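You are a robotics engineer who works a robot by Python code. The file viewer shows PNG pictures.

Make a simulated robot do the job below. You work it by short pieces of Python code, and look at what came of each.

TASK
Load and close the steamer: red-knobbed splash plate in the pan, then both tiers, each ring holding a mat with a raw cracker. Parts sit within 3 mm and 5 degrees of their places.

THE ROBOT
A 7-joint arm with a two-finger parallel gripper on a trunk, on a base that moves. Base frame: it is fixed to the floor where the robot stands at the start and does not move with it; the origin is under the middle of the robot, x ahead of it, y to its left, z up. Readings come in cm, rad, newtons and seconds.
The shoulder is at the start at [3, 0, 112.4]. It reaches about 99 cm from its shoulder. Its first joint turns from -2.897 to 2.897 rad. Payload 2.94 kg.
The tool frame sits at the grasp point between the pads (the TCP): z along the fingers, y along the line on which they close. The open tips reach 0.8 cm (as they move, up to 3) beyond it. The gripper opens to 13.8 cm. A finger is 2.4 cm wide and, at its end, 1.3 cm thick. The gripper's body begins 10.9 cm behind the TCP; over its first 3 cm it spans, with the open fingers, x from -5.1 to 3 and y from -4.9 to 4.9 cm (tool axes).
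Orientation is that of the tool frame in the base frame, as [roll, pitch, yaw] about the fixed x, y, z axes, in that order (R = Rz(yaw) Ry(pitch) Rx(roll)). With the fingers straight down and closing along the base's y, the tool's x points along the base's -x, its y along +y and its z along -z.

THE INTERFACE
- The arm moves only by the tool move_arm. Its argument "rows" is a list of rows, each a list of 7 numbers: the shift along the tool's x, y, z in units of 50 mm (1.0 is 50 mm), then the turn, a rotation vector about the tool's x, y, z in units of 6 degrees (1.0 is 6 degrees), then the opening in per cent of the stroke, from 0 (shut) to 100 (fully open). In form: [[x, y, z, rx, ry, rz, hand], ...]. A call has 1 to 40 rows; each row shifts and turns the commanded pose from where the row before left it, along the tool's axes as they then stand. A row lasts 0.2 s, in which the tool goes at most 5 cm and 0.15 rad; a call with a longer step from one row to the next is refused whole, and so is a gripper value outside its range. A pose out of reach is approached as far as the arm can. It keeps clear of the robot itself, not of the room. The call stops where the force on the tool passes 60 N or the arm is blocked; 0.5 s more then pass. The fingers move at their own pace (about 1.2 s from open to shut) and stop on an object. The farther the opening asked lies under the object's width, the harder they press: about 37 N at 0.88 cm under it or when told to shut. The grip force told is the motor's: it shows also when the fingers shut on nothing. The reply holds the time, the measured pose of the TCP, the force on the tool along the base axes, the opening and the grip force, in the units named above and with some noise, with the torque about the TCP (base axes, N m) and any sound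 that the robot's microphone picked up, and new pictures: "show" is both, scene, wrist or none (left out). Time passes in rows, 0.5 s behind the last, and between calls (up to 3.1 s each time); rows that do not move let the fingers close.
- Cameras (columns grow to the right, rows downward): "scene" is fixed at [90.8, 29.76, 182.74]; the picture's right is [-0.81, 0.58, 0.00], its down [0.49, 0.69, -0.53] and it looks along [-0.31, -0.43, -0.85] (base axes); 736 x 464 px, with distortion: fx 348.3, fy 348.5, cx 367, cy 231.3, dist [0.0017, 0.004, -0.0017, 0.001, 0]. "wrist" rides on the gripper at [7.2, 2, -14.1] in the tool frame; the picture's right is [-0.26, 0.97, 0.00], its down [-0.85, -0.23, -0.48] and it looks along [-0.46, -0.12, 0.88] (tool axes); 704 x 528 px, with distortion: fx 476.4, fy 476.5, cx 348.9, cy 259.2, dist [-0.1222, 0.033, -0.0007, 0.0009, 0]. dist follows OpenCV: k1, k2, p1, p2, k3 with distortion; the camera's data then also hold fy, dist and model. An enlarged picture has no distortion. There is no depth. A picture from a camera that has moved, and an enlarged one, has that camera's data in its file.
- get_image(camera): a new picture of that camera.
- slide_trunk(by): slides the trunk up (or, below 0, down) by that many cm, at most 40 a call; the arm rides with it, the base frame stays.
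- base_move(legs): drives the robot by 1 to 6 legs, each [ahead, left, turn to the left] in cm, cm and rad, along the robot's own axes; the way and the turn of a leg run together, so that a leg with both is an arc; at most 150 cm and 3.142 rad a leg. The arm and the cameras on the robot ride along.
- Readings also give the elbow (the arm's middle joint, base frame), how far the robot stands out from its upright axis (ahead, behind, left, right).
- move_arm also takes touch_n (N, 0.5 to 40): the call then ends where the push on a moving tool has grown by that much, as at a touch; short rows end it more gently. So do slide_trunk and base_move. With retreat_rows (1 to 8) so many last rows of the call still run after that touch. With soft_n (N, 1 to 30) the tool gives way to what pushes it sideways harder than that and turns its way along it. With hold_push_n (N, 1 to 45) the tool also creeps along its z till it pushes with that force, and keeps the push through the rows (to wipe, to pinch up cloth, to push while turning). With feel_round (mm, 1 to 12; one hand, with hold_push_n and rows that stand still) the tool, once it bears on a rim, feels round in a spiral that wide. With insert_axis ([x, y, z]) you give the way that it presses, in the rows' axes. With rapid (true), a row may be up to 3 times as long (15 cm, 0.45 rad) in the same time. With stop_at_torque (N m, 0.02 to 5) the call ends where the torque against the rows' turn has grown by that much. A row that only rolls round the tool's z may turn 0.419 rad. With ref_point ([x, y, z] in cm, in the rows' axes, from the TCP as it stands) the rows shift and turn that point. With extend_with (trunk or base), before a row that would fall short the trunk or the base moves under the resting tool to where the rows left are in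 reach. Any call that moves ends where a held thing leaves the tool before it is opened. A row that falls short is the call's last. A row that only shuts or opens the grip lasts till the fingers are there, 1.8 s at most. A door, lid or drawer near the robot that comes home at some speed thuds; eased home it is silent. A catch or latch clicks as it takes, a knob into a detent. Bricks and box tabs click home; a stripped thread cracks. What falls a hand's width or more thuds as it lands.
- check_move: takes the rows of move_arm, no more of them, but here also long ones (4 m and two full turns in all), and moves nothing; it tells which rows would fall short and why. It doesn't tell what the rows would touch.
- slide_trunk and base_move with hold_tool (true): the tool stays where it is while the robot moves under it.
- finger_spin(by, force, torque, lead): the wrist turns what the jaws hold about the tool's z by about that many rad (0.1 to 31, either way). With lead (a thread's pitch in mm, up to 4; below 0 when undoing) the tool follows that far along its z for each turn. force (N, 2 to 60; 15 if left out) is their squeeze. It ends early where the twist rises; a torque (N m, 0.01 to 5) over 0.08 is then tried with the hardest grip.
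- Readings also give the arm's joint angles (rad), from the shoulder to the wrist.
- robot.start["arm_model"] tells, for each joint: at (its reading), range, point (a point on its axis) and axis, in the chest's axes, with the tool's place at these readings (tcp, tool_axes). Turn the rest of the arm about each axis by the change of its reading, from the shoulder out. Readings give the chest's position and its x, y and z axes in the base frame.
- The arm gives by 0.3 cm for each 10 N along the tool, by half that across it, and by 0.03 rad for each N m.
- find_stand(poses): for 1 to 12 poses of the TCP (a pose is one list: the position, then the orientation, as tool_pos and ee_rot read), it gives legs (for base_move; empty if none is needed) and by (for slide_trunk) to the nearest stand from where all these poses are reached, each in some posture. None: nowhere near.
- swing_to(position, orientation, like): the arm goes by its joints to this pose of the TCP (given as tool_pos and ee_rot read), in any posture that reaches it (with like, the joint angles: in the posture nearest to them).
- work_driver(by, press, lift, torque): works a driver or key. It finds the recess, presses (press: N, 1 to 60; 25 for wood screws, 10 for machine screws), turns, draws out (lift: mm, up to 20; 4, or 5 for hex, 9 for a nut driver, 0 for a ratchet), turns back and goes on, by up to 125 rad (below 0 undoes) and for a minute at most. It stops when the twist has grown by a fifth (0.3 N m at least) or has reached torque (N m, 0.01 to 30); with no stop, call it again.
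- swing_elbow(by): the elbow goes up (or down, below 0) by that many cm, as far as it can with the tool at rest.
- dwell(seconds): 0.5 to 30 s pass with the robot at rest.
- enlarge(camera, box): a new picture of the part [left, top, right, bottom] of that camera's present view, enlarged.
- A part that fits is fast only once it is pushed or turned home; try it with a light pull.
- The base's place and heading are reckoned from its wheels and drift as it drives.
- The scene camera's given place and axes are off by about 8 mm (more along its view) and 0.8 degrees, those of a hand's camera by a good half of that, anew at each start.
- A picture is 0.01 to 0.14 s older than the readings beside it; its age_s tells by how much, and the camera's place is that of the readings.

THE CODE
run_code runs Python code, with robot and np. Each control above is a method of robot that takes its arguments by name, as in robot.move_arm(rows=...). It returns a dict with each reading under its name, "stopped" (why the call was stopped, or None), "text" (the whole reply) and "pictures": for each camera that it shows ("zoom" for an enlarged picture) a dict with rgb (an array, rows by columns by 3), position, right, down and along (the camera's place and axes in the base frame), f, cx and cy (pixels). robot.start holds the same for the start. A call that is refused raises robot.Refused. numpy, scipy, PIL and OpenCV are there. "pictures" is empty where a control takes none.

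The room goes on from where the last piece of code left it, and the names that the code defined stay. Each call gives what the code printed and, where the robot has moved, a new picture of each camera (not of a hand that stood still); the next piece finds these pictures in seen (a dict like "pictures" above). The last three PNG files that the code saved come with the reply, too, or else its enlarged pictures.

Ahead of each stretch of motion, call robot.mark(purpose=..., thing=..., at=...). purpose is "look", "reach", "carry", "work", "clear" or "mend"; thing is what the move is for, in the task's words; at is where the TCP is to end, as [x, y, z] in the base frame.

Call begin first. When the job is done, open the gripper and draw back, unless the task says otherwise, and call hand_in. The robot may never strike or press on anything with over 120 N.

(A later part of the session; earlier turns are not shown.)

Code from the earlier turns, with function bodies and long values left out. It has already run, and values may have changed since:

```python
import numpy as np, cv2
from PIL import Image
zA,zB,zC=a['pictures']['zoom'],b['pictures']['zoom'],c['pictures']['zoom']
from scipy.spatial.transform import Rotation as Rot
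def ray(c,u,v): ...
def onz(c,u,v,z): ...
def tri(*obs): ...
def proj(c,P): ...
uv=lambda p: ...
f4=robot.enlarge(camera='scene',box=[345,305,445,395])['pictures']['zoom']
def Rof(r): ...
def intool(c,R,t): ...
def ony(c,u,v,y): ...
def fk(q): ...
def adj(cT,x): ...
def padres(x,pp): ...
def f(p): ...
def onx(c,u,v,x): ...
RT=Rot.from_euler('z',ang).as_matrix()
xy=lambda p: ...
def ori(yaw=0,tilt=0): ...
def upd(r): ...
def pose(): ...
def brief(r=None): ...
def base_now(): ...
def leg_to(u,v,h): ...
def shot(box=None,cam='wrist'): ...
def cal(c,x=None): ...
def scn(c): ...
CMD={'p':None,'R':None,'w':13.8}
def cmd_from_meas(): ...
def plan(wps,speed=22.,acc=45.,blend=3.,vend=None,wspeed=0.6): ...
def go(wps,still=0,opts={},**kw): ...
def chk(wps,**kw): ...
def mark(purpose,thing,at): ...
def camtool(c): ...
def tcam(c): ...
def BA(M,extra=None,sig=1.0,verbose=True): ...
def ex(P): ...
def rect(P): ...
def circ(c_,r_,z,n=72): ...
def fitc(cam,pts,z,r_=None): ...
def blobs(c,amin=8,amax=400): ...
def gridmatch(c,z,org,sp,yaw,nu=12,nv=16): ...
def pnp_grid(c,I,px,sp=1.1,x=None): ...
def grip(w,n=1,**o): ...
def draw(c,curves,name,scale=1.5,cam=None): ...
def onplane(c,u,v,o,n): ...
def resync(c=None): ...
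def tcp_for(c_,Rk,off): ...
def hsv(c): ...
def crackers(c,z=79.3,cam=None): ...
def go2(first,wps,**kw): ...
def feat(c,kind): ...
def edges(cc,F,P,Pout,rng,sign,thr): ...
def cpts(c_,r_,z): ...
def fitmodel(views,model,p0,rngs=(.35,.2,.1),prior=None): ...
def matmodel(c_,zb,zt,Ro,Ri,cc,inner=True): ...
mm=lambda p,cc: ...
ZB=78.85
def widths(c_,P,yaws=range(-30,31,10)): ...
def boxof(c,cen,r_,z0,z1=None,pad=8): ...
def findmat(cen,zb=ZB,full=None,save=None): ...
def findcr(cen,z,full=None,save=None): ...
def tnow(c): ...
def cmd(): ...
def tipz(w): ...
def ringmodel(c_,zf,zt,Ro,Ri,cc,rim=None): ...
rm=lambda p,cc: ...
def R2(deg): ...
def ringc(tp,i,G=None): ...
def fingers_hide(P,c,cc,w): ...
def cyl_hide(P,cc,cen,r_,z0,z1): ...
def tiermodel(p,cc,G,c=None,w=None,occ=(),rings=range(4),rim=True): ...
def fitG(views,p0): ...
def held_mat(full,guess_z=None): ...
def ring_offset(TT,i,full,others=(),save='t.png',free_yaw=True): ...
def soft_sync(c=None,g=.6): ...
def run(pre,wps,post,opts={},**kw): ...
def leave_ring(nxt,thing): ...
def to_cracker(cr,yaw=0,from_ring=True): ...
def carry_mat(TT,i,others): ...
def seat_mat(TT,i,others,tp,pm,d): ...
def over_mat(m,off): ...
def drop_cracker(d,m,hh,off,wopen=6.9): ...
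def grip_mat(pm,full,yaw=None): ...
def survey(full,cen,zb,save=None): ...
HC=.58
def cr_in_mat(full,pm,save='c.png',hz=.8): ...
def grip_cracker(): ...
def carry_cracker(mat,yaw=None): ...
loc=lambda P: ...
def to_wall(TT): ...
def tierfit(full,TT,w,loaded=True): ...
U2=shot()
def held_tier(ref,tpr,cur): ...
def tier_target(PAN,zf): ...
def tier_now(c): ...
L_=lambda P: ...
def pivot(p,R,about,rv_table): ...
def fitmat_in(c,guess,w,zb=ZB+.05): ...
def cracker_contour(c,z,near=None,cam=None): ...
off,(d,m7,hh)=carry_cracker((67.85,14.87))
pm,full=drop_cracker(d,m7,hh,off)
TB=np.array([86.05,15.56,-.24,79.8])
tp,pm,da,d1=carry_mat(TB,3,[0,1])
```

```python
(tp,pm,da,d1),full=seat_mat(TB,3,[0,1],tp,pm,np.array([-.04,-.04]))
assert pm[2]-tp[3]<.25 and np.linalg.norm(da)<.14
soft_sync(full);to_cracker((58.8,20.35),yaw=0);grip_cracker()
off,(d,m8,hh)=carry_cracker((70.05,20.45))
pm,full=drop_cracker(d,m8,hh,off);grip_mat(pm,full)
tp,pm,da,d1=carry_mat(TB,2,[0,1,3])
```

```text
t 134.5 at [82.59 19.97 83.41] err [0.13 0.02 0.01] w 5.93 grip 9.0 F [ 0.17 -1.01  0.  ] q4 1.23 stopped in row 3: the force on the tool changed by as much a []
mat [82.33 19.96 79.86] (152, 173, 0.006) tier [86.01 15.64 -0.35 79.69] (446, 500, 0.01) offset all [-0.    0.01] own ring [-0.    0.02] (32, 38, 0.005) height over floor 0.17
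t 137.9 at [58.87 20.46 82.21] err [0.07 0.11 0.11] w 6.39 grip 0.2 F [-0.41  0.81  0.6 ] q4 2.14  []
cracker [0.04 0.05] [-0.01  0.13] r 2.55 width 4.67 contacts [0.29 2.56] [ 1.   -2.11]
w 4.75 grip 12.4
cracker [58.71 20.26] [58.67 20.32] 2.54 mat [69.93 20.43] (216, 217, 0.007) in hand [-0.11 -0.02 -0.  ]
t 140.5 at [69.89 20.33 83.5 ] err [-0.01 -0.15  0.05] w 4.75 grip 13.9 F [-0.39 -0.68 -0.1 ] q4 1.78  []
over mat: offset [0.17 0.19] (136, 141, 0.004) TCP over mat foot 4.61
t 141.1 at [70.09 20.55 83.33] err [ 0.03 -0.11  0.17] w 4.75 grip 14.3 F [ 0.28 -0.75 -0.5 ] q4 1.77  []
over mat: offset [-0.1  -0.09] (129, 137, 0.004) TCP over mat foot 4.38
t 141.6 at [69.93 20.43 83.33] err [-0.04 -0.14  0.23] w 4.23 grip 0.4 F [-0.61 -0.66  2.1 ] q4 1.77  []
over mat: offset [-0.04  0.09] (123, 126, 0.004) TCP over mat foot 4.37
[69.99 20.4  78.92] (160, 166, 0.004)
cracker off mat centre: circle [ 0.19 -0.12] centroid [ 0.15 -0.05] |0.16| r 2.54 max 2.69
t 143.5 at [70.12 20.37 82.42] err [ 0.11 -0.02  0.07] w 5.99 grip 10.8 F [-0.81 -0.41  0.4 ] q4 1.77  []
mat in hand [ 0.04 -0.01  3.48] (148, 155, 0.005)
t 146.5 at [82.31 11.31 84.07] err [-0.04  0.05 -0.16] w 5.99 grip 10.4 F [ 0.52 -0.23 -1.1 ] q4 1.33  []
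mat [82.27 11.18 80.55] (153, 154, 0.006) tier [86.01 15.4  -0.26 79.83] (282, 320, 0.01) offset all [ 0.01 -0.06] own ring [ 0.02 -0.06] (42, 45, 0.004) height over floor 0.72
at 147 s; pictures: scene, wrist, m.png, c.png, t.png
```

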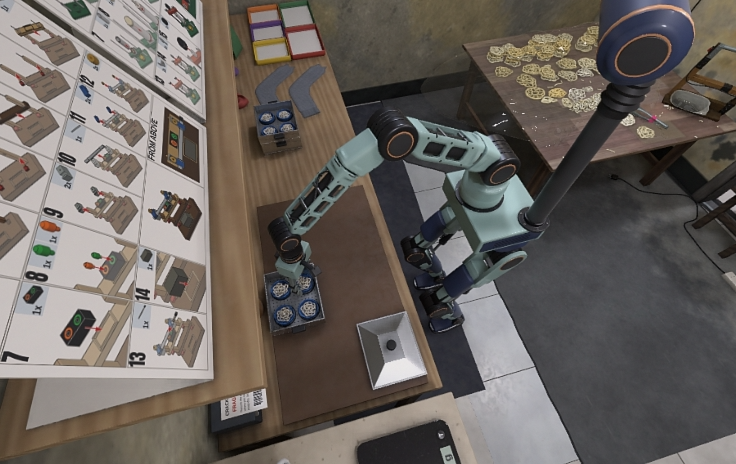

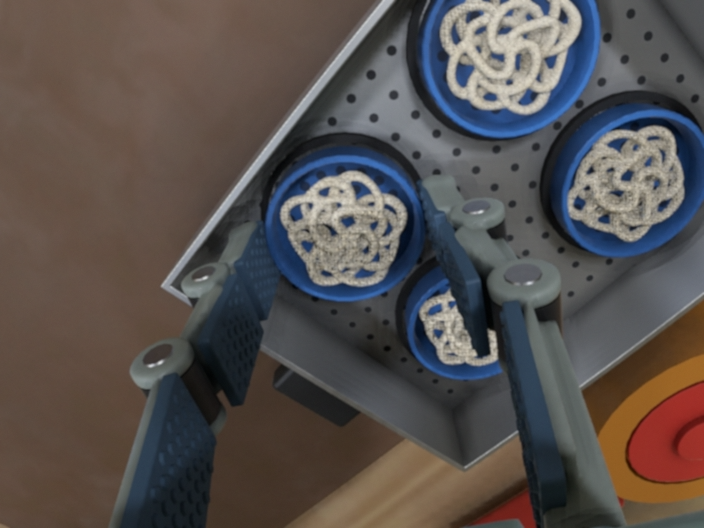

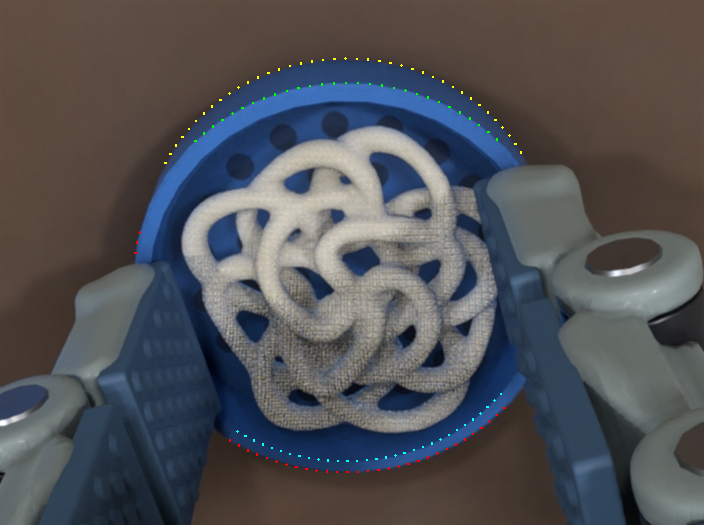

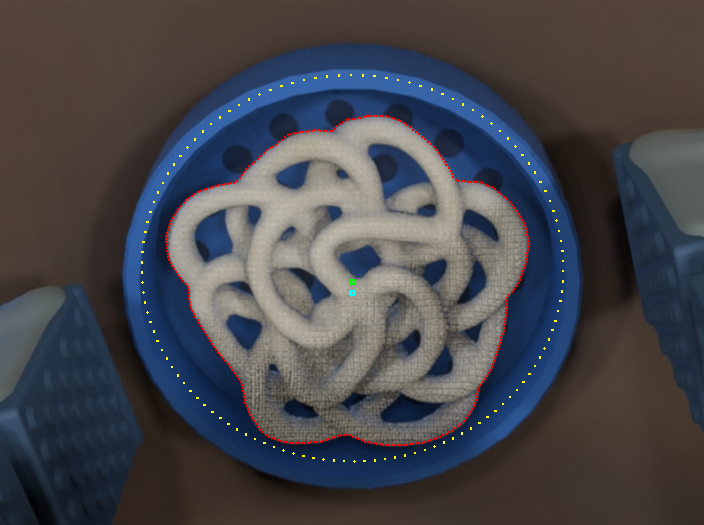

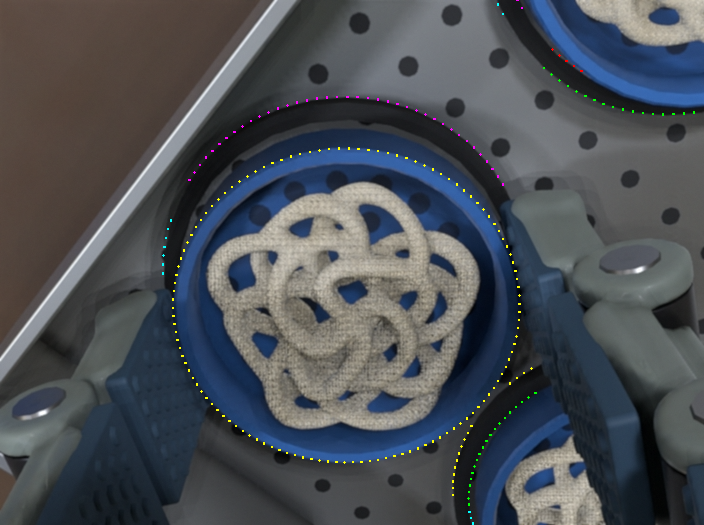

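```python
(tp,pm,da,d1),full=seat_mat(TB,2,[0,1,3],tp,pm,np.array([-.01,-.08]))
assert pm[2]-tp[3]<.25 and np.linalg.norm(da)<.14
cr_in_mat(full,pm,None);survey(full,ringc(tp,1),tp[3]+.12,None)
TB=np.array([86.04,15.55,-.27,79.8]);soft_sync(full,1);r=to_wall(TB)
Y0=shot();tp,info=tierfit(Y0,TB,1.7);print(tp,info,tnow(Y0),tnow(Y0)[:2]-tp[:2])
for i in (1,2): survey(Y0,ringc(tp,i),tp[3]+.12,'c%d.png'%i)
```

```text
t 147.3 at [82.35 11.35 83.56] err [-0.    0.16 -0.01] w 5.99 grip 11.0 F [ 0.2 -1.1 -0.4] q4 1.33  []
mat [82.3  11.21 79.97] (116, 152, 0.01) tier [86.06 15.48 -0.11 79.89] (274, 315, 0.01) offset all [ 0.04 -0.02] own ring [ 0.05 -0.02] (41, 44, 0.006) height over floor 0.08
cracker off mat centre: circle [ 0.07 -0.17] centroid [ 0.08 -0.11] |0.14| r 2.57 max 2.69
mat [89.78 19.71 80.07] (128, 139, 0.009) view slope [0.72 0.15]
cracker off mat centre: circle [ 0.   -0.11] centroid [-0.05 -0.08] |0.10| r 2.54 max 2.63
t 153.0 at [78.36 15.5  83.68] err [ 0.2  -0.08 -0.07] w 1.72 grip 0.1 F [-0.23 -0.52  0.2 ] q4 1.49  []
[85.97 15.51 -0.26 79.79] (205, 240, 0.014) [78.24 15.36 83.68] [-7.73 -0.15]
mat [89.68 19.72 79.96] (155, 159, 0.009) view slope [0.78 0.67]
cracker off mat centre: circle [-0.   -0.03] centroid [-0.01 -0.  ] |0.01| r 2.50 max 2.51
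mat [82.16 11.29 79.91] (141, 155, 0.006) view slope [0.34 0.19]
cracker off mat centre: circle [ 0.05 -0.18] centroid [ 0.09 -0.1 ] |0.13| r 2.58 max 2.68
at 153 s; pictures: scene, wrist, t.png, c1.png, c2.png
```

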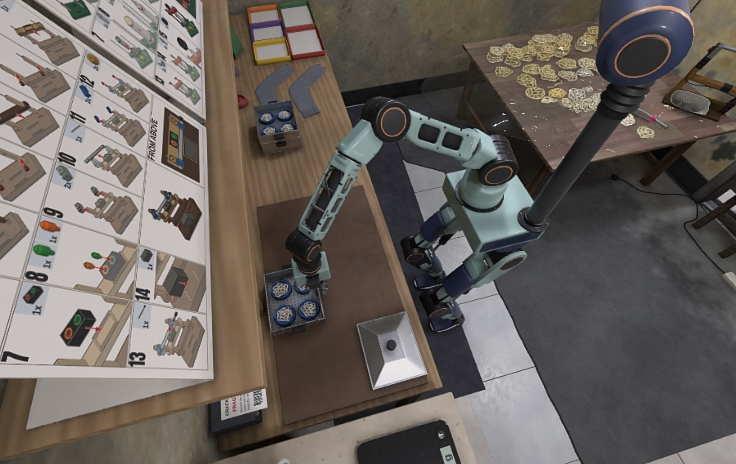

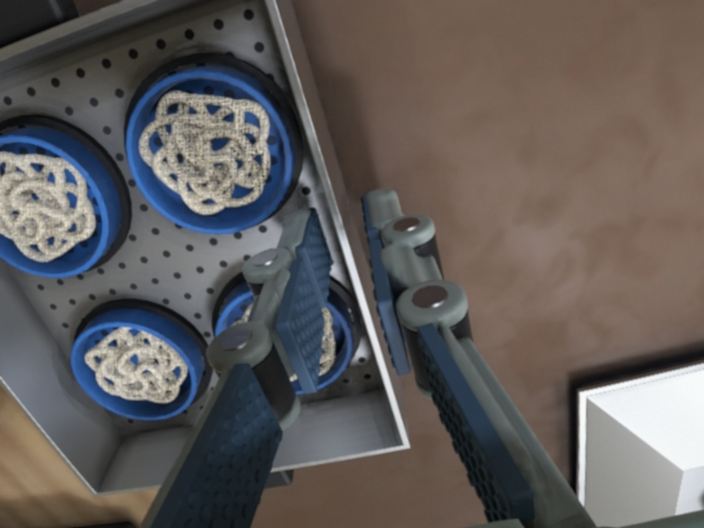

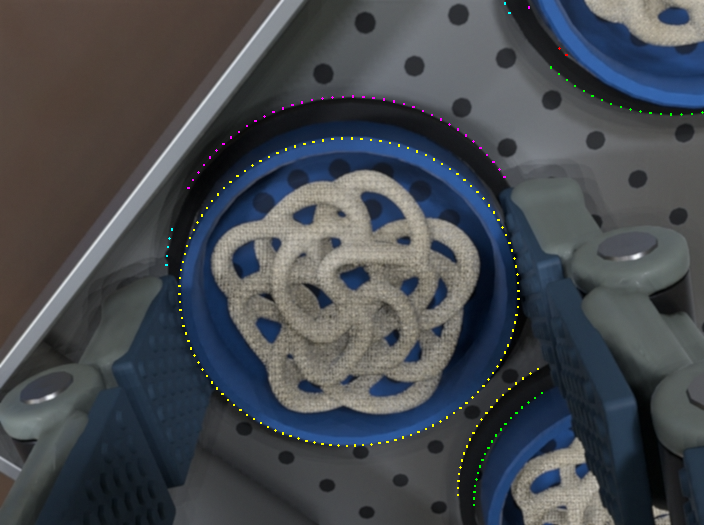

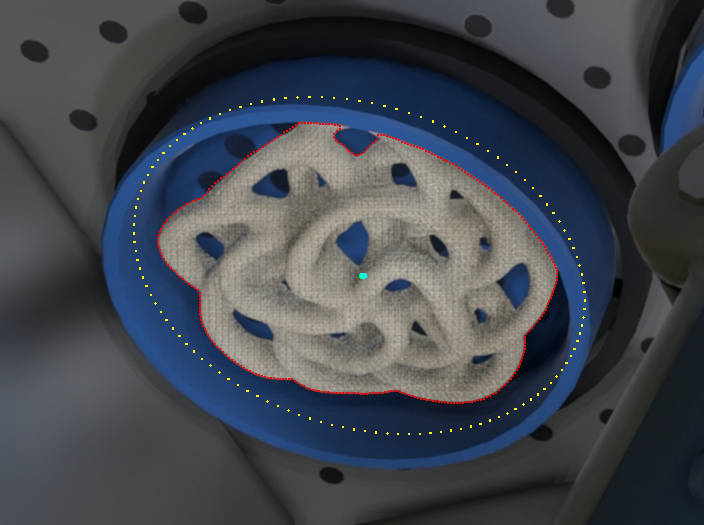

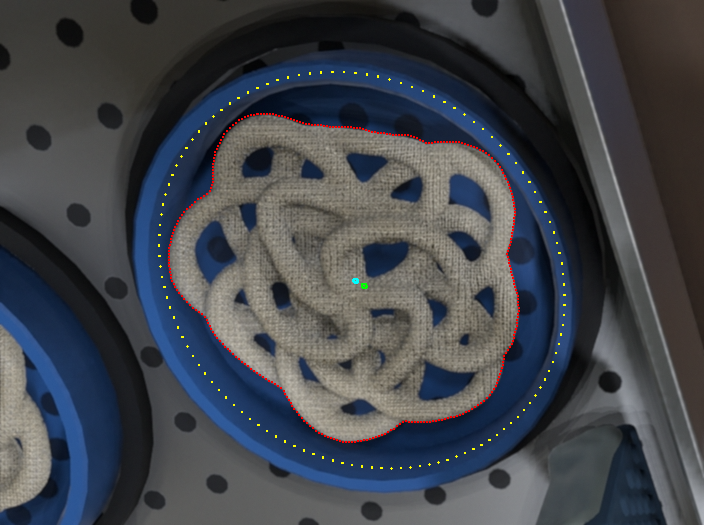

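```python
r=grip(0)
Y1=shot();tpY,info=tierfit(Y1,tp+[.12,0,0,0],.3);print(tpY,info,tnow(Y1)[:2]-tpY[:2])
soft_sync(Y1);p0=cmd();mark('carry','tier',(72.95,-60.4,92))
_,Rk=pivot(CMD['p'],CMD['R'],p0,[0,-1.3,0])
r=run(None,[(p0+[-.3,0,10.8],Rk,None),((75,-21.5,94.8),None,None)],None,blend=5,speed=14,acc=20)
assert r['stopped'] is None and r['grasp_force']>30
p,h0=base_now();leg=leg_to(20.0,-20.5,h0);print(leg)
r=upd(robot.base_move(legs=[leg]));brief(r);print(uv(np.array(r['chest position'])),base_now()[1])
Y2=shot();TO,TR=held_tier(Y1,tpY,Y2);tc,tR=tier_now(Y2);print(tc,np.degrees(Rot.from_matrix(tR).as_rotvec()),'reading',uv(pose()[0]+pose()[1]@TO))
Z1=shot([280,0,400,100]);Z2=shot([240,80,325,165],'scene')
```

```text
t 153.7 uvz [78.35 15.48 83.66] roll,tilt,yaw [-0.02 -0.   89.76] w 0.27 grip 33.8 F [0.15 0.16 0.2 ] T [-0.02  0.02  0.01] stop None
    ['mean force: [-0.07, 0.01, -0.07]', 'joint angles: [0.192, 0.967, 0.627, 1.491, -0.663, 0.902, -0.916]', "joints allow a turn about the tool's z of: [5.061, -2.269]"]
[86.1  15.52 -0.31 79.8 ] (152, 171, 0.01) [-7.88 -0.17]
t 158.4 at [ 75.04 -21.52  95.04] err [ 0.04 -0.02  0.24] w 0.27 grip 34.1 F [-1.35  1.31 -3.9 ] q4 1.43  []
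[0.04145724585172183, -23.893227050958263, 0.0]
t 160.9 uvz [ 74.85 -45.05  94.83] roll,tilt,yaw [-1.07  0.29 89.36] w 0.27 grip 34.1 F [-0.06 -0.13 -4.3 ] T [ 0.04  0.32 -0.03] stop None
    ['joint angles: [0.899, 0.819, 0.717, 1.426, -0.559, 1.091, -1.651]']
[ 19.87 -19.91 112.44] -0.36397895650964407
holes 36 of 38 rms 0.09 shift [-0.   -0.03  0.01] turn [-1.32 -0.01  0.04]
[ 82.51 -45.09  90.85] [ 0.26  0.43 -0.83] reading [ 82.76 -44.91  90.91]
at 161 s; pictures: scene, wrist, 411_zoom.png, 412_zoom.png
```

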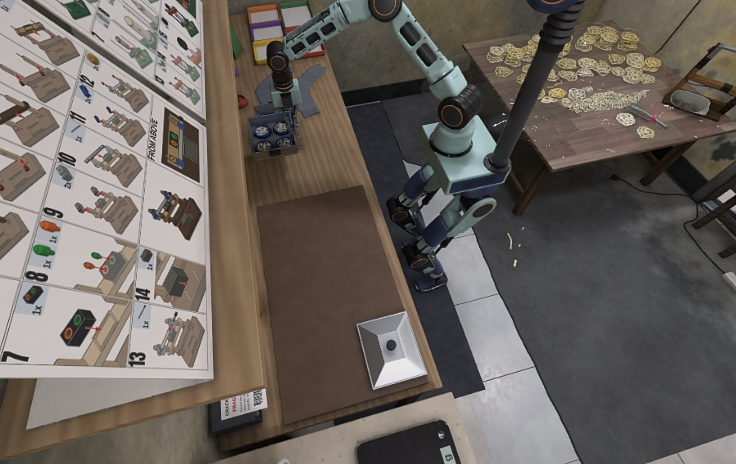

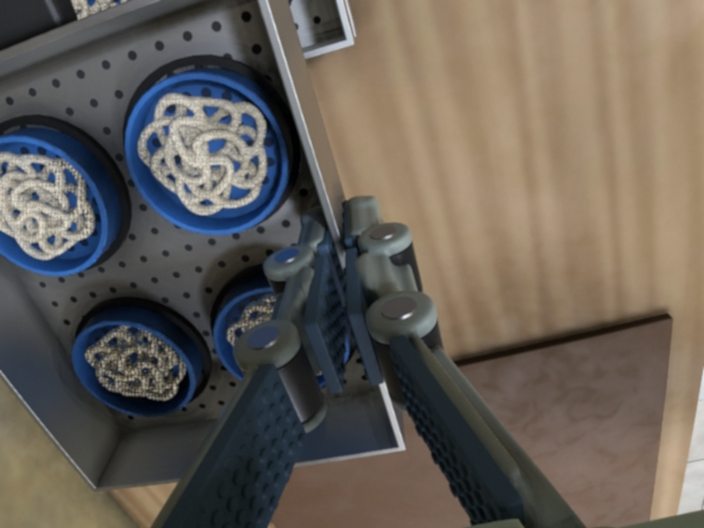

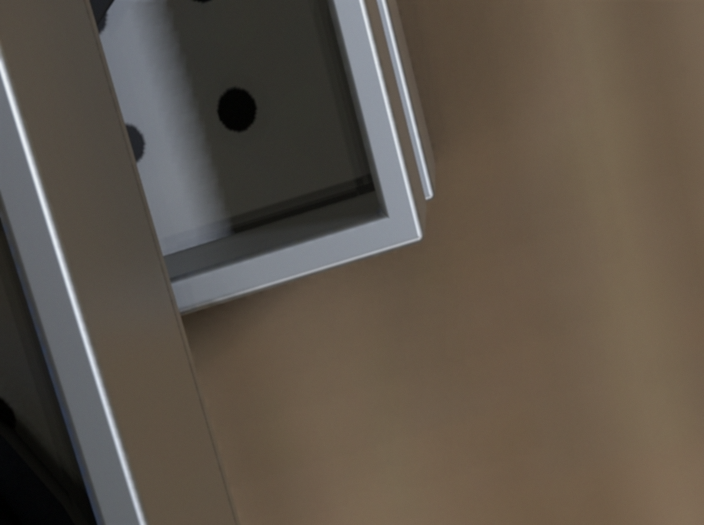

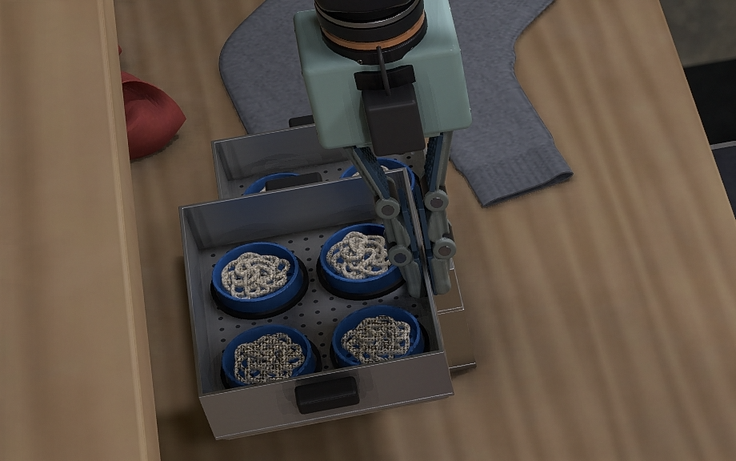

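```python
z1=cal(Z1);cn=onz(z1,422,238,87.75);e=cn-onz(z1,364,1,87.75);e2=onz(z1,181,315,87.75)-cn
print(cn,'yaw',np.degrees(np.arctan2(-e[0],e[1])),np.degrees(np.arctan2(e2[1],e2[0])),'pan corner',onz(z1,433,198,83.75))
def bedge(c,pts): 
    P=np.array([onz(cal(c),*p,78.85) for p in pts]);e=P[1]-P[0];return P[0],np.degrees(np.arctan2(e[1],e[0]))
print('board edge now',bedge(Y2,[(672,319),(458,365)]),'before',bedge(U2,[(684,361),(490,405)]))
yawA=-.6;cA=cn[:2]-R2(yawA)[:2,:2]@[-8,9.5];print(cA)
t,R=camtool(Y2);soft_sync(Y2,1);shift=cmd()-uv(t)
Rk=RT@R2(yawA)@TR.T;tg=tcp_for((*cA,89.5),Rk,TO)+shift*[1,1,0];print(tg)
r=run(None,[(tg+[0,0,1.5],Rk,None),(tg,None,None)],None,blend=1.3,speed=12,acc=20,vend=4)
Y3=shot();Z3=shot([250,0,360,100]);Z5=shot([245,85,320,160],'scene')
```

```text
[ 72.68 -51.17  87.75] yaw -0.5144226384161636 0.44056078104115387 pan corner [ 72.57 -51.2   83.75]
board edge now (array([ 53.53, -24.71,  78.85]), np.float64(-1.0313587022803825)) before (array([ 53.67, -24.27,  78.85]), np.float64(-0.7553817030599463))
[ 80.58 -60.75]
[ 72.77 -60.8   93.36]
t 164.1 at [ 72.87 -60.74  93.62] err [0.11 0.07 0.26] w 0.27 grip 34.6 F [-0.07  0.19 -3.9 ] q4 1.07  []
at 164 s; pictures: scene, wrist, 416_zoom.png, 417_zoom.png
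```

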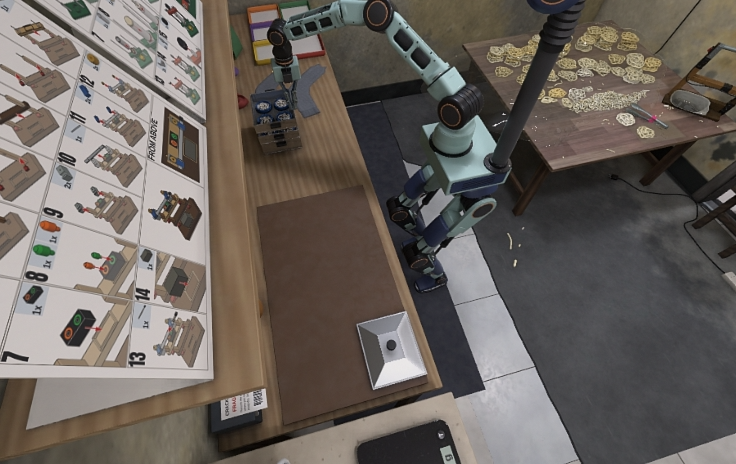

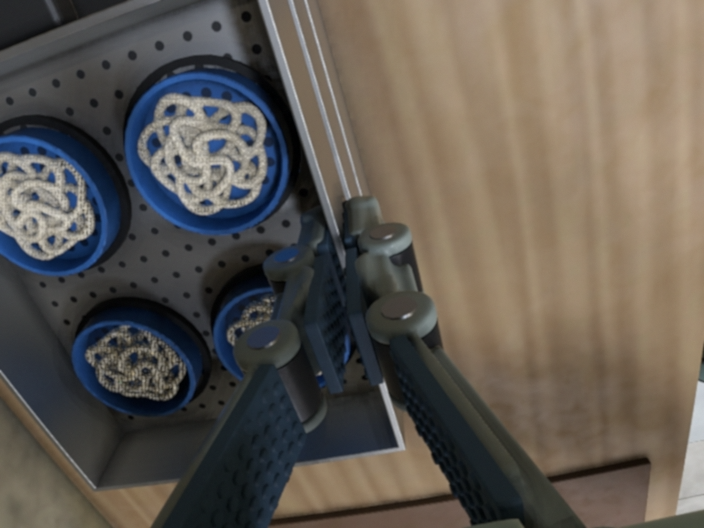

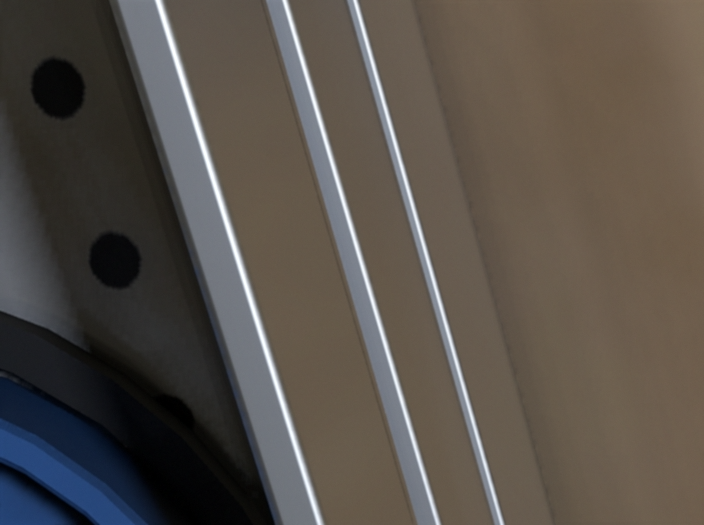

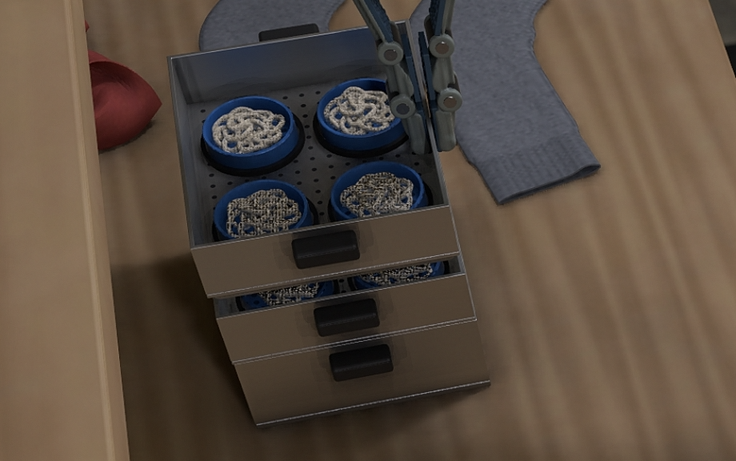

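```python
TO,TR=held_tier(Y1,tpY,Y3);tc,tR=tier_now(Z3);print(tc,np.degrees(Rot.from_matrix(tR).as_rotvec()),'reading',uv(pose()[0]+pose()[1]@TO))
z3=cal(Z3);L_=lambda P:(P-tc)@tR
print('tier edge',[L_(onz(z3,*p,tc[2]+3.7)) for p in [(163,0),(325,524)]])
print('A edge',[L_(onz(z3,*p,87.75)) for p in [(288,0),(441,524)]],'pan edge',[L_(onz(z3,*p,83.75)) for p in [(357,0),(505,524)]])
S5=scn(Z5);PW=np.array([tc+tR@x for x in [(-8,9.5,3.7),(8,9.5,3.7),(8,-9.5,3.7),(-8,9.5,-.3),(8,9.5,-.3)]])
dl=np.array([(449,205),(191,248),(167,56),(459,253),(207,297)])-proj(S5,PW);print(dl)
S5['cx']+=dl[[0,1,3,4],0].mean();S5['cy']+=dl[[0,1,3,4],1].mean()
for z in (87.65,87.75,87.85): print(z,L_(onz(S5,466,273,z)),L_(onz(S5,216,318,z)))
Image.fromarray(Z5['rgb']).crop((180,190,500,390)).resize((1280,800),Image.LANCZOS).save('s.png')
```

```text
holes 36 of 38 rms 0.10 shift [-0.01 -0.02  0.02] turn [-1.31 -0.    0.03]
[ 80.7  -60.75  89.79] [-0.29 -0.25 -0.76] reading [ 80.82 -60.64  89.77]
tier edge [array([-7.99, -8.38,  3.69]), array([-7.99, -5.64,  3.71])]
A edge [array([-7.94, -8.47, -2.04]), array([-7.97, -4.59, -2.02])] pan edge [array([-8.05, -8.48, -6.04]), array([-8.1 , -3.81, -6.02])]
[[-2.09 24.79]
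 [ 2.03 25.24]
 [ 1.41 27.31]
 [-2.7  21.74]
 [ 0.58 23.47]]
87.65 [-8.07  9.16 -2.05] [ 7.83  9.38 -2.12]
87.75 [-8.06  9.28 -1.95] [ 7.82  9.5  -2.02]
87.85 [-8.06  9.4  -1.85] [ 7.8   9.62 -1.92]
at 164 s; pictures: s.png
```

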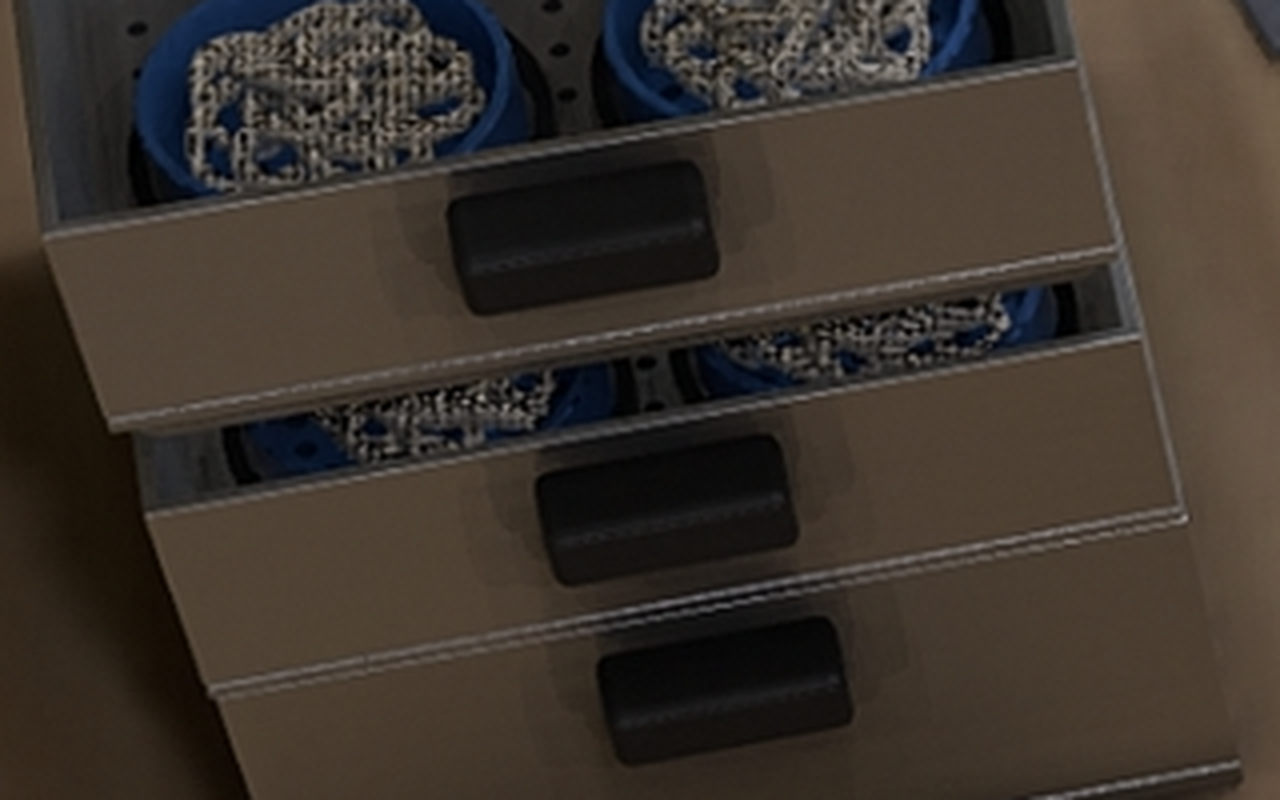

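```python
cen=cmd()+RT.T@CMD['R']@TO
p_,Rk=pivot(CMD['p'],CMD['R'],cen,[.2,.75,.45])
r=run(None,[(p_+[-.15,-.05,-.4],Rk,None),(p_+[-.15,-.05,-2.2],None,None)],None,speed=2.2,blend=.1,opts=dict(touch_n=5));brief(r)
Y4=shot();TO,TR=held_tier(Y1,tpY,Y4);tc,tR=tier_now(Y4);print(tc,np.degrees(Rot.from_matrix(tR).as_rotvec()),'reading',uv(pose()[0]+pose()[1]@TO))
Z3=shot([250,0,360,100]);Z5=shot([245,88,315,160],'scene')
```

```text
t 165.8 at [ 72.62 -60.82  92.01] err [-0.05  0.11  0.75] w 0.27 grip 34.1 F [-0.09  0.82 -0.9 ] q4 1.07 stopped in row 5: the force on the tool changed by as much a []
t 165.8 uvz [ 72.62 -60.82  92.01] roll,tilt,yaw [-1.12  0.06 89.82] w 0.27 grip 34.1 F [-0.09  0.82 -0.9 ] T [-0.16  0.2   0.05] stop stopped in row 5: the force on the tool changed by as much as was asked; the commanded pose now lies on the row's line, as far along as the tool got
    ['joint angles: [1.0, 1.026, 0.649, 1.068, -0.574, 1.199, -1.976]', "joints allow a turn about the tool's z of: [5.585, -1.222]", "stopped in row 5: the force on the tool changed by as much as was asked; the commanded pose now lies on the row's line, as far along as the tool got"]
holes 36 of 38 rms 0.09 shift [-0.   -0.02  0.01] turn [-1.    0.05  0.02]
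[ 80.33 -60.9   88.14] [-0.08  0.05 -0.29] reading [ 80.53 -60.65  88.14]
at 166 s; pictures: scene, wrist, 421_zoom.png, 422_zoom.png
```

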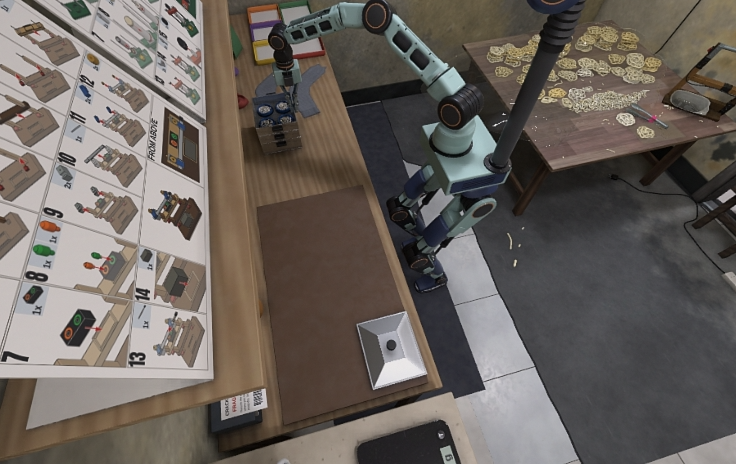

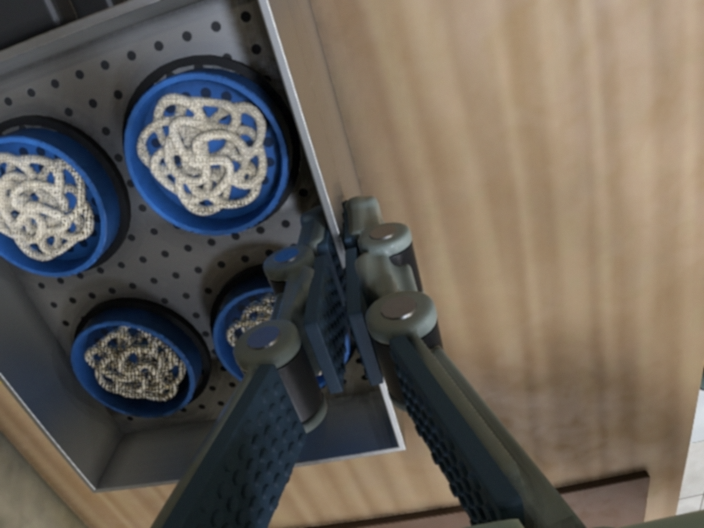

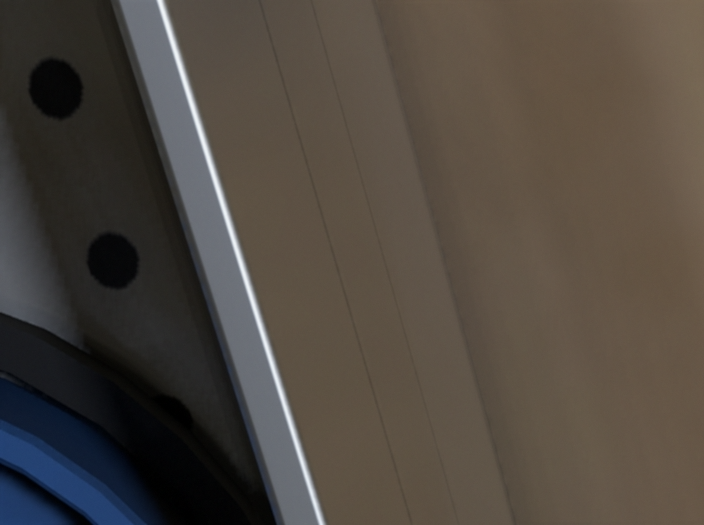

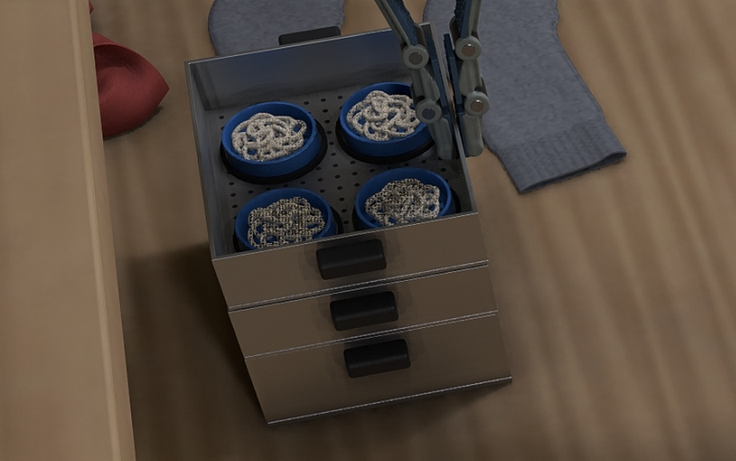

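```python
F4s=scn(f4);fl=rect([onz(F4s,*p,80.0) for p in [(171,97),(426,31),(533,353),(254,433)]]);print(fl)
for z in (82,83,84,85): print(z,rect([onz(F4s,*p,z) for p in [(276,155),(378,128),(420,269),(316,297)]])[:2],fitc(F4s,[(324,202),(349,177),(374,200),(350,226)],z+2))
print('board corner scene',onz(scn(zA),437,15,78.85),'wrist now',onz(cal(Y2),672,319,78.85))
lidc=np.array([61.7,37.9]);soft_sync(Y4,1);p0=cmd()
chk([(np.r_[p0[:2],97.3],None,None),((64,-30,98),ori(45,5),5.0),((57,33,94),ori(0,10),None),((61.3,37.9,86),None,None)],blend=[1.2,10,3],speed=22,wspeed=.7)
```

```text
(array([61.73, 38.23, 80.  ]), array([15.62, 18.58, 15.66, 18.59]), array([-0.26, -0.23, -0.26, -0.36]))
82 (array([61.71, 38.18, 82.  ]), array([6.  , 7.92, 5.88, 7.88])) (array([61.72, 38.16,  1.33]), np.float64(0.029))
83 (array([61.84, 38.4 , 83.  ]), array([5.94, 7.84, 5.82, 7.8 ])) (array([61.85, 38.38,  1.32]), np.float64(0.029))
84 (array([61.96, 38.61, 84.  ]), array([5.88, 7.76, 5.76, 7.72])) (array([61.98, 38.6 ,  1.31]), np.float64(0.028))
85 (array([62.09, 38.83, 85.  ]), array([5.82, 7.68, 5.7 , 7.64])) (array([62.11, 38.82,  1.29]), np.float64(0.028))
board corner scene [ 54.18 -22.97  78.85] wrist now [ 53.53 -24.71  78.85]
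30 every row is in reach
at 166 s; pictures: scene, wrist
```

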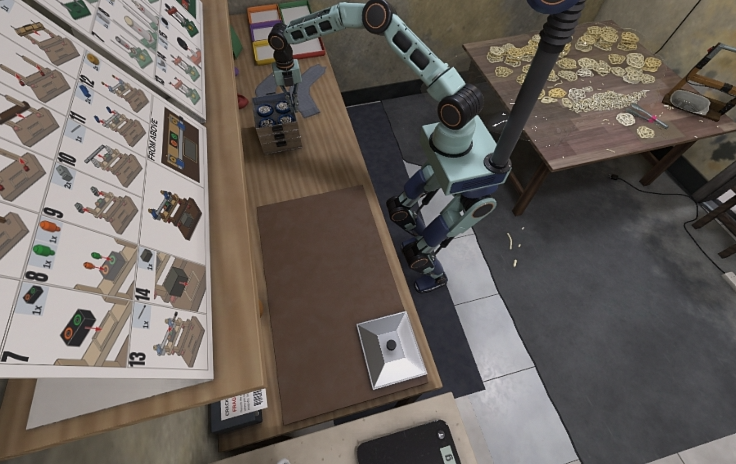

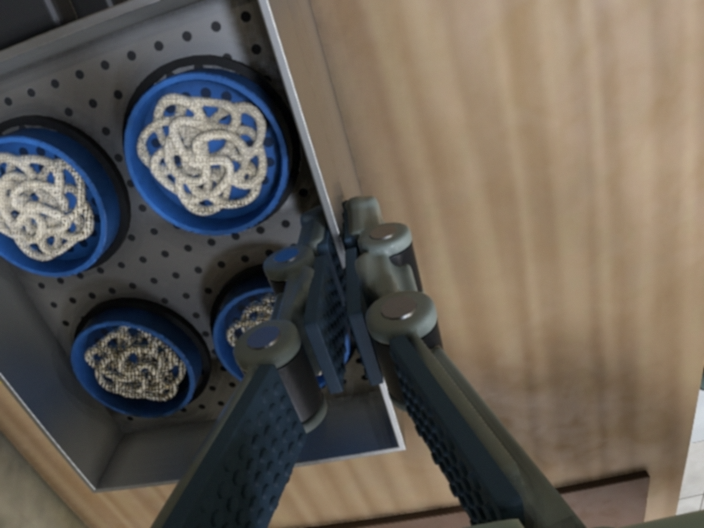

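```python
mark('clear','tier',np.r_[p0[:2],97.3]);mark('reach','lid',(61.3,37.9,85.8))
r=run(1.7,[(np.r_[p0[:2],97.3],None,None),((64,-30,98),ori(50,4),6.0),((57.5,37,92),ori(0,10),None)],None,blend=[1.2,10],speed=23,wspeed=.7)
AA0=shot();AA1=shot([245,88,315,160],'scene')
```

```text
t 173.1 at [57.48 36.98 92.34] err [-0.02 -0.02  0.34] w 5.99 grip 0.1 F [-0.    0.85 -0.7 ] q4 1.07  []
at 173 s; pictures: scene, wrist, 428_zoom.png
```

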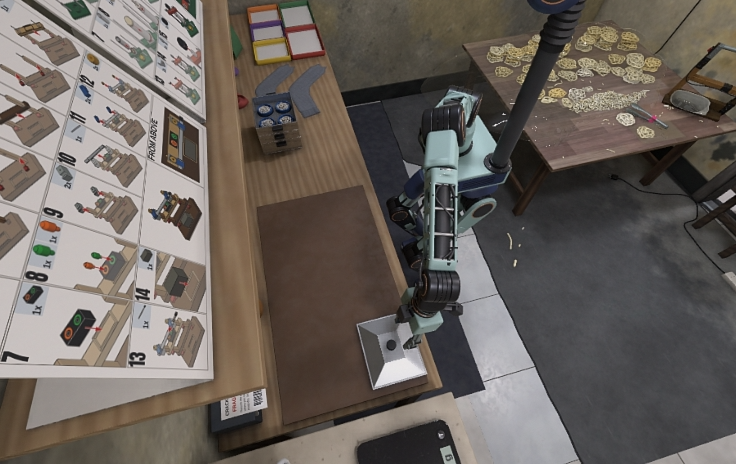

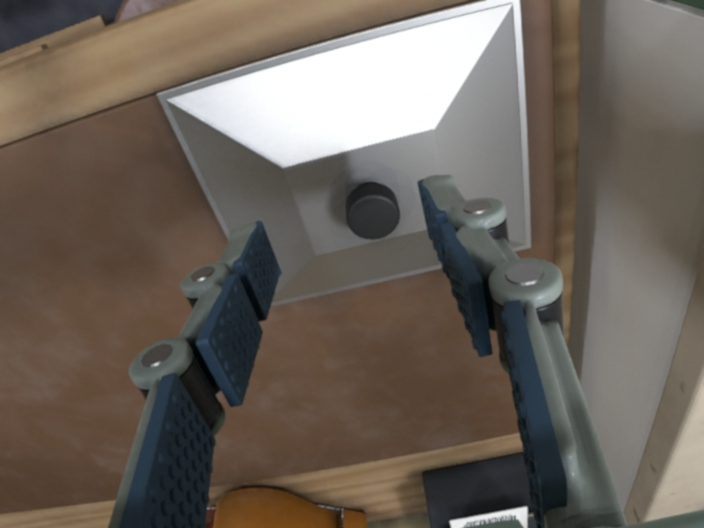

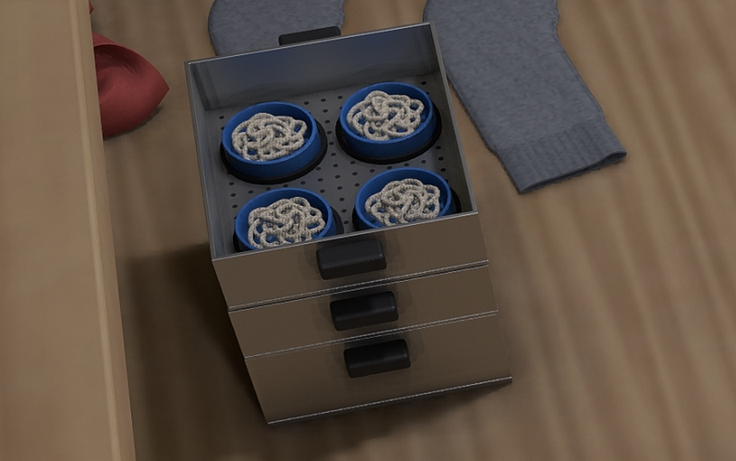

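```python
AB1=shot([140,0,550,320]);AB2=shot([310,160,440,260])
Image.fromarray(AB1['rgb']).save('l1.png');Image.fromarray(AB2['rgb']).save('l2.png')
z=shot([255,112,310,158],'scene');Image.fromarray(np.clip(z['rgb']*1.5,0,255).astype(np.uint8)).resize((1288,807),Image.LANCZOS).save('s.png');SZ=z
```

```text
at 173 s; pictures: l1.png, l2.png, s.png
```

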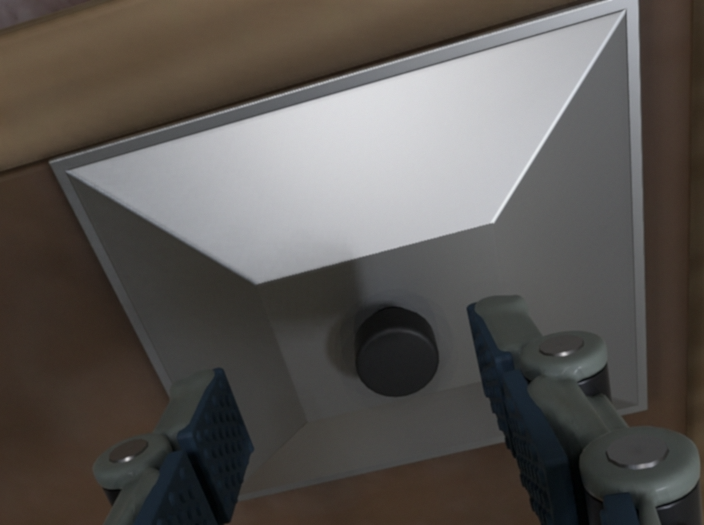

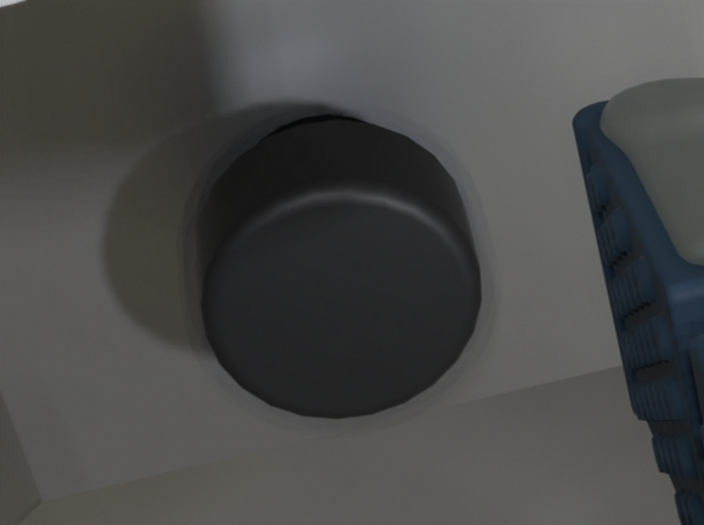

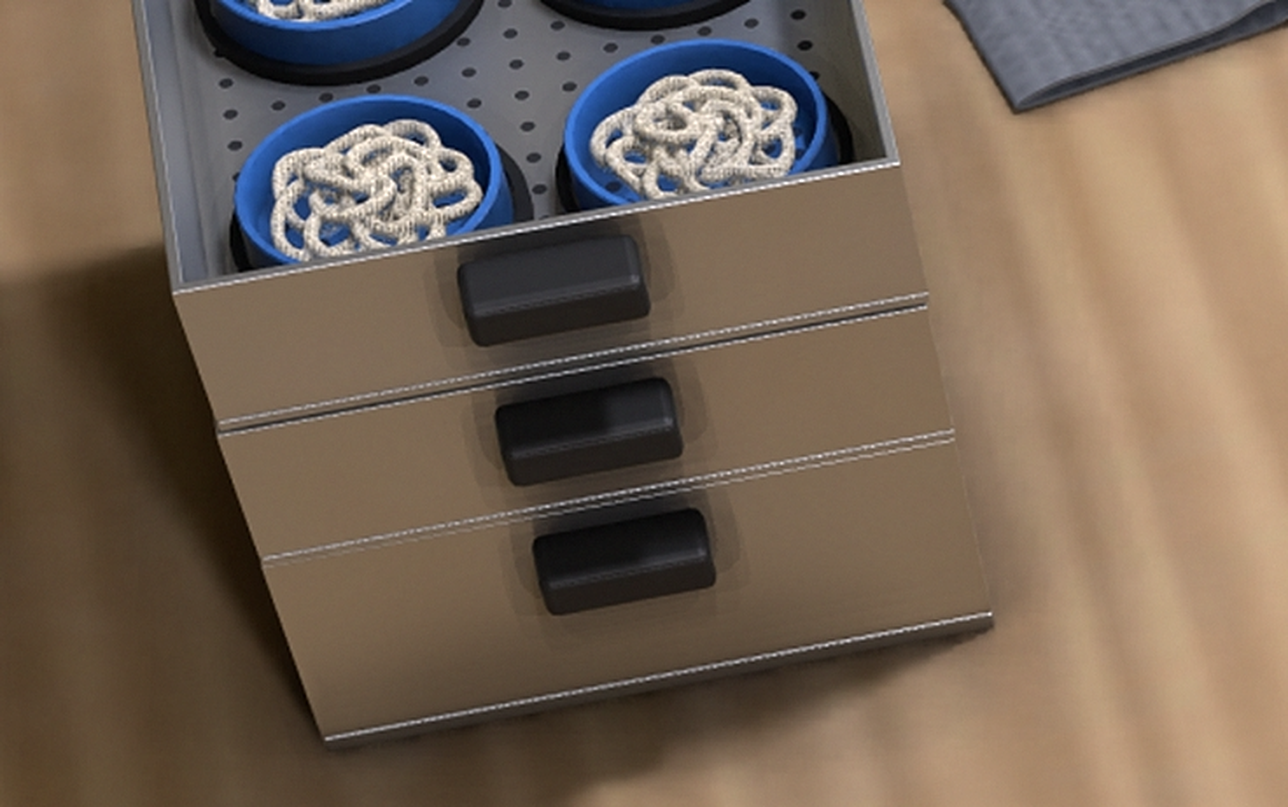

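```python
l1,l2=cal(AB1),cal(AB2)
for z in (79.7,79.9,80.1):
    A_,B_=onz(l1,49,161,z),onz(l1,648,411,z);e=onz(l1,580,3,z)-A_;e2=B_-onz(l1,638,3,z);e3=B_-onz(l1,250,495,z)
    print(z,(A_+B_)/2,B_-A_,'yaw',np.degrees([np.arctan2(-e[0],e[1]),np.arctan2(e2[1],e2[0]),np.arctan2(-e3[0],e3[1])]))
for z in (82,82.3,82.6):
    P=np.array([onz(l1,*p,z) for p in [(256,285),(495,222),(307,423)]]);print(z,(P[1]+P[2])/2,np.linalg.norm(P[1]-P[0]),np.linalg.norm(P[2]-P[0]))
for z in (83.8,84.2,84.6): print(z,fitc(l2,[(202,300),(225,370),(280,408),(335,418),(410,398),(462,350),(481,290)],z))
```

```text
79.7 [61.32 37.81 79.7 ] [16.25 18.93  0.  ] yaw [ 0.03 -0.04 -1.41]
79.9 [61.21 37.81 79.9 ] [16.12 18.78  0.  ] yaw [ 0.03 -0.04 -1.41]
80.1 [61.1  37.82 80.1 ] [15.99 18.63  0.  ] yaw [ 0.03 -0.04 -1.41]
82 [61.19 37.78 82.  ] 8.041504181167006 5.999174219225372
82.3 [61.02 37.8  82.3 ] 7.934514592506166 5.919357164162118
82.6 [60.84 37.81 82.6 ] 7.8275250038453255 5.839540109098865
83.8 (array([61.33, 37.74,  1.39]), np.float64(0.005))
84.2 (array([61.07, 37.77,  1.36]), np.float64(0.005))
84.6 (array([60.81, 37.79,  1.34]), np.float64(0.005))
at 173 s; pictures: none, as the robot has not moved
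```

```python
soft_sync(AA0,1);t=tnow(AA0);sh=cmd()-t;Rk=ori(-.3,10);tg=np.array([60.83,37.79,85.5])+sh*[1,1,.5]
mark('reach','lid',tg)
r=run(None,[(tg+[-.55,0,3.2],Rk,4.8),(tg,None,None)],None,vend=7,speed=14,blend=2)
AC0=shot();AC1=shot([270,170,430,300]);k_=cal(AC1);print(tnow(AC0))
```

```text
t 174.8 at [61.   37.99 85.48] err [ 0.12  0.18 -0.05] w 4.81 grip 0.0 F [-0.74  0.26  0.8 ] q4 0.90  []
[60.92 38.02 85.56]
at 175 s; pictures: scene, wrist, 435_zoom.png
```

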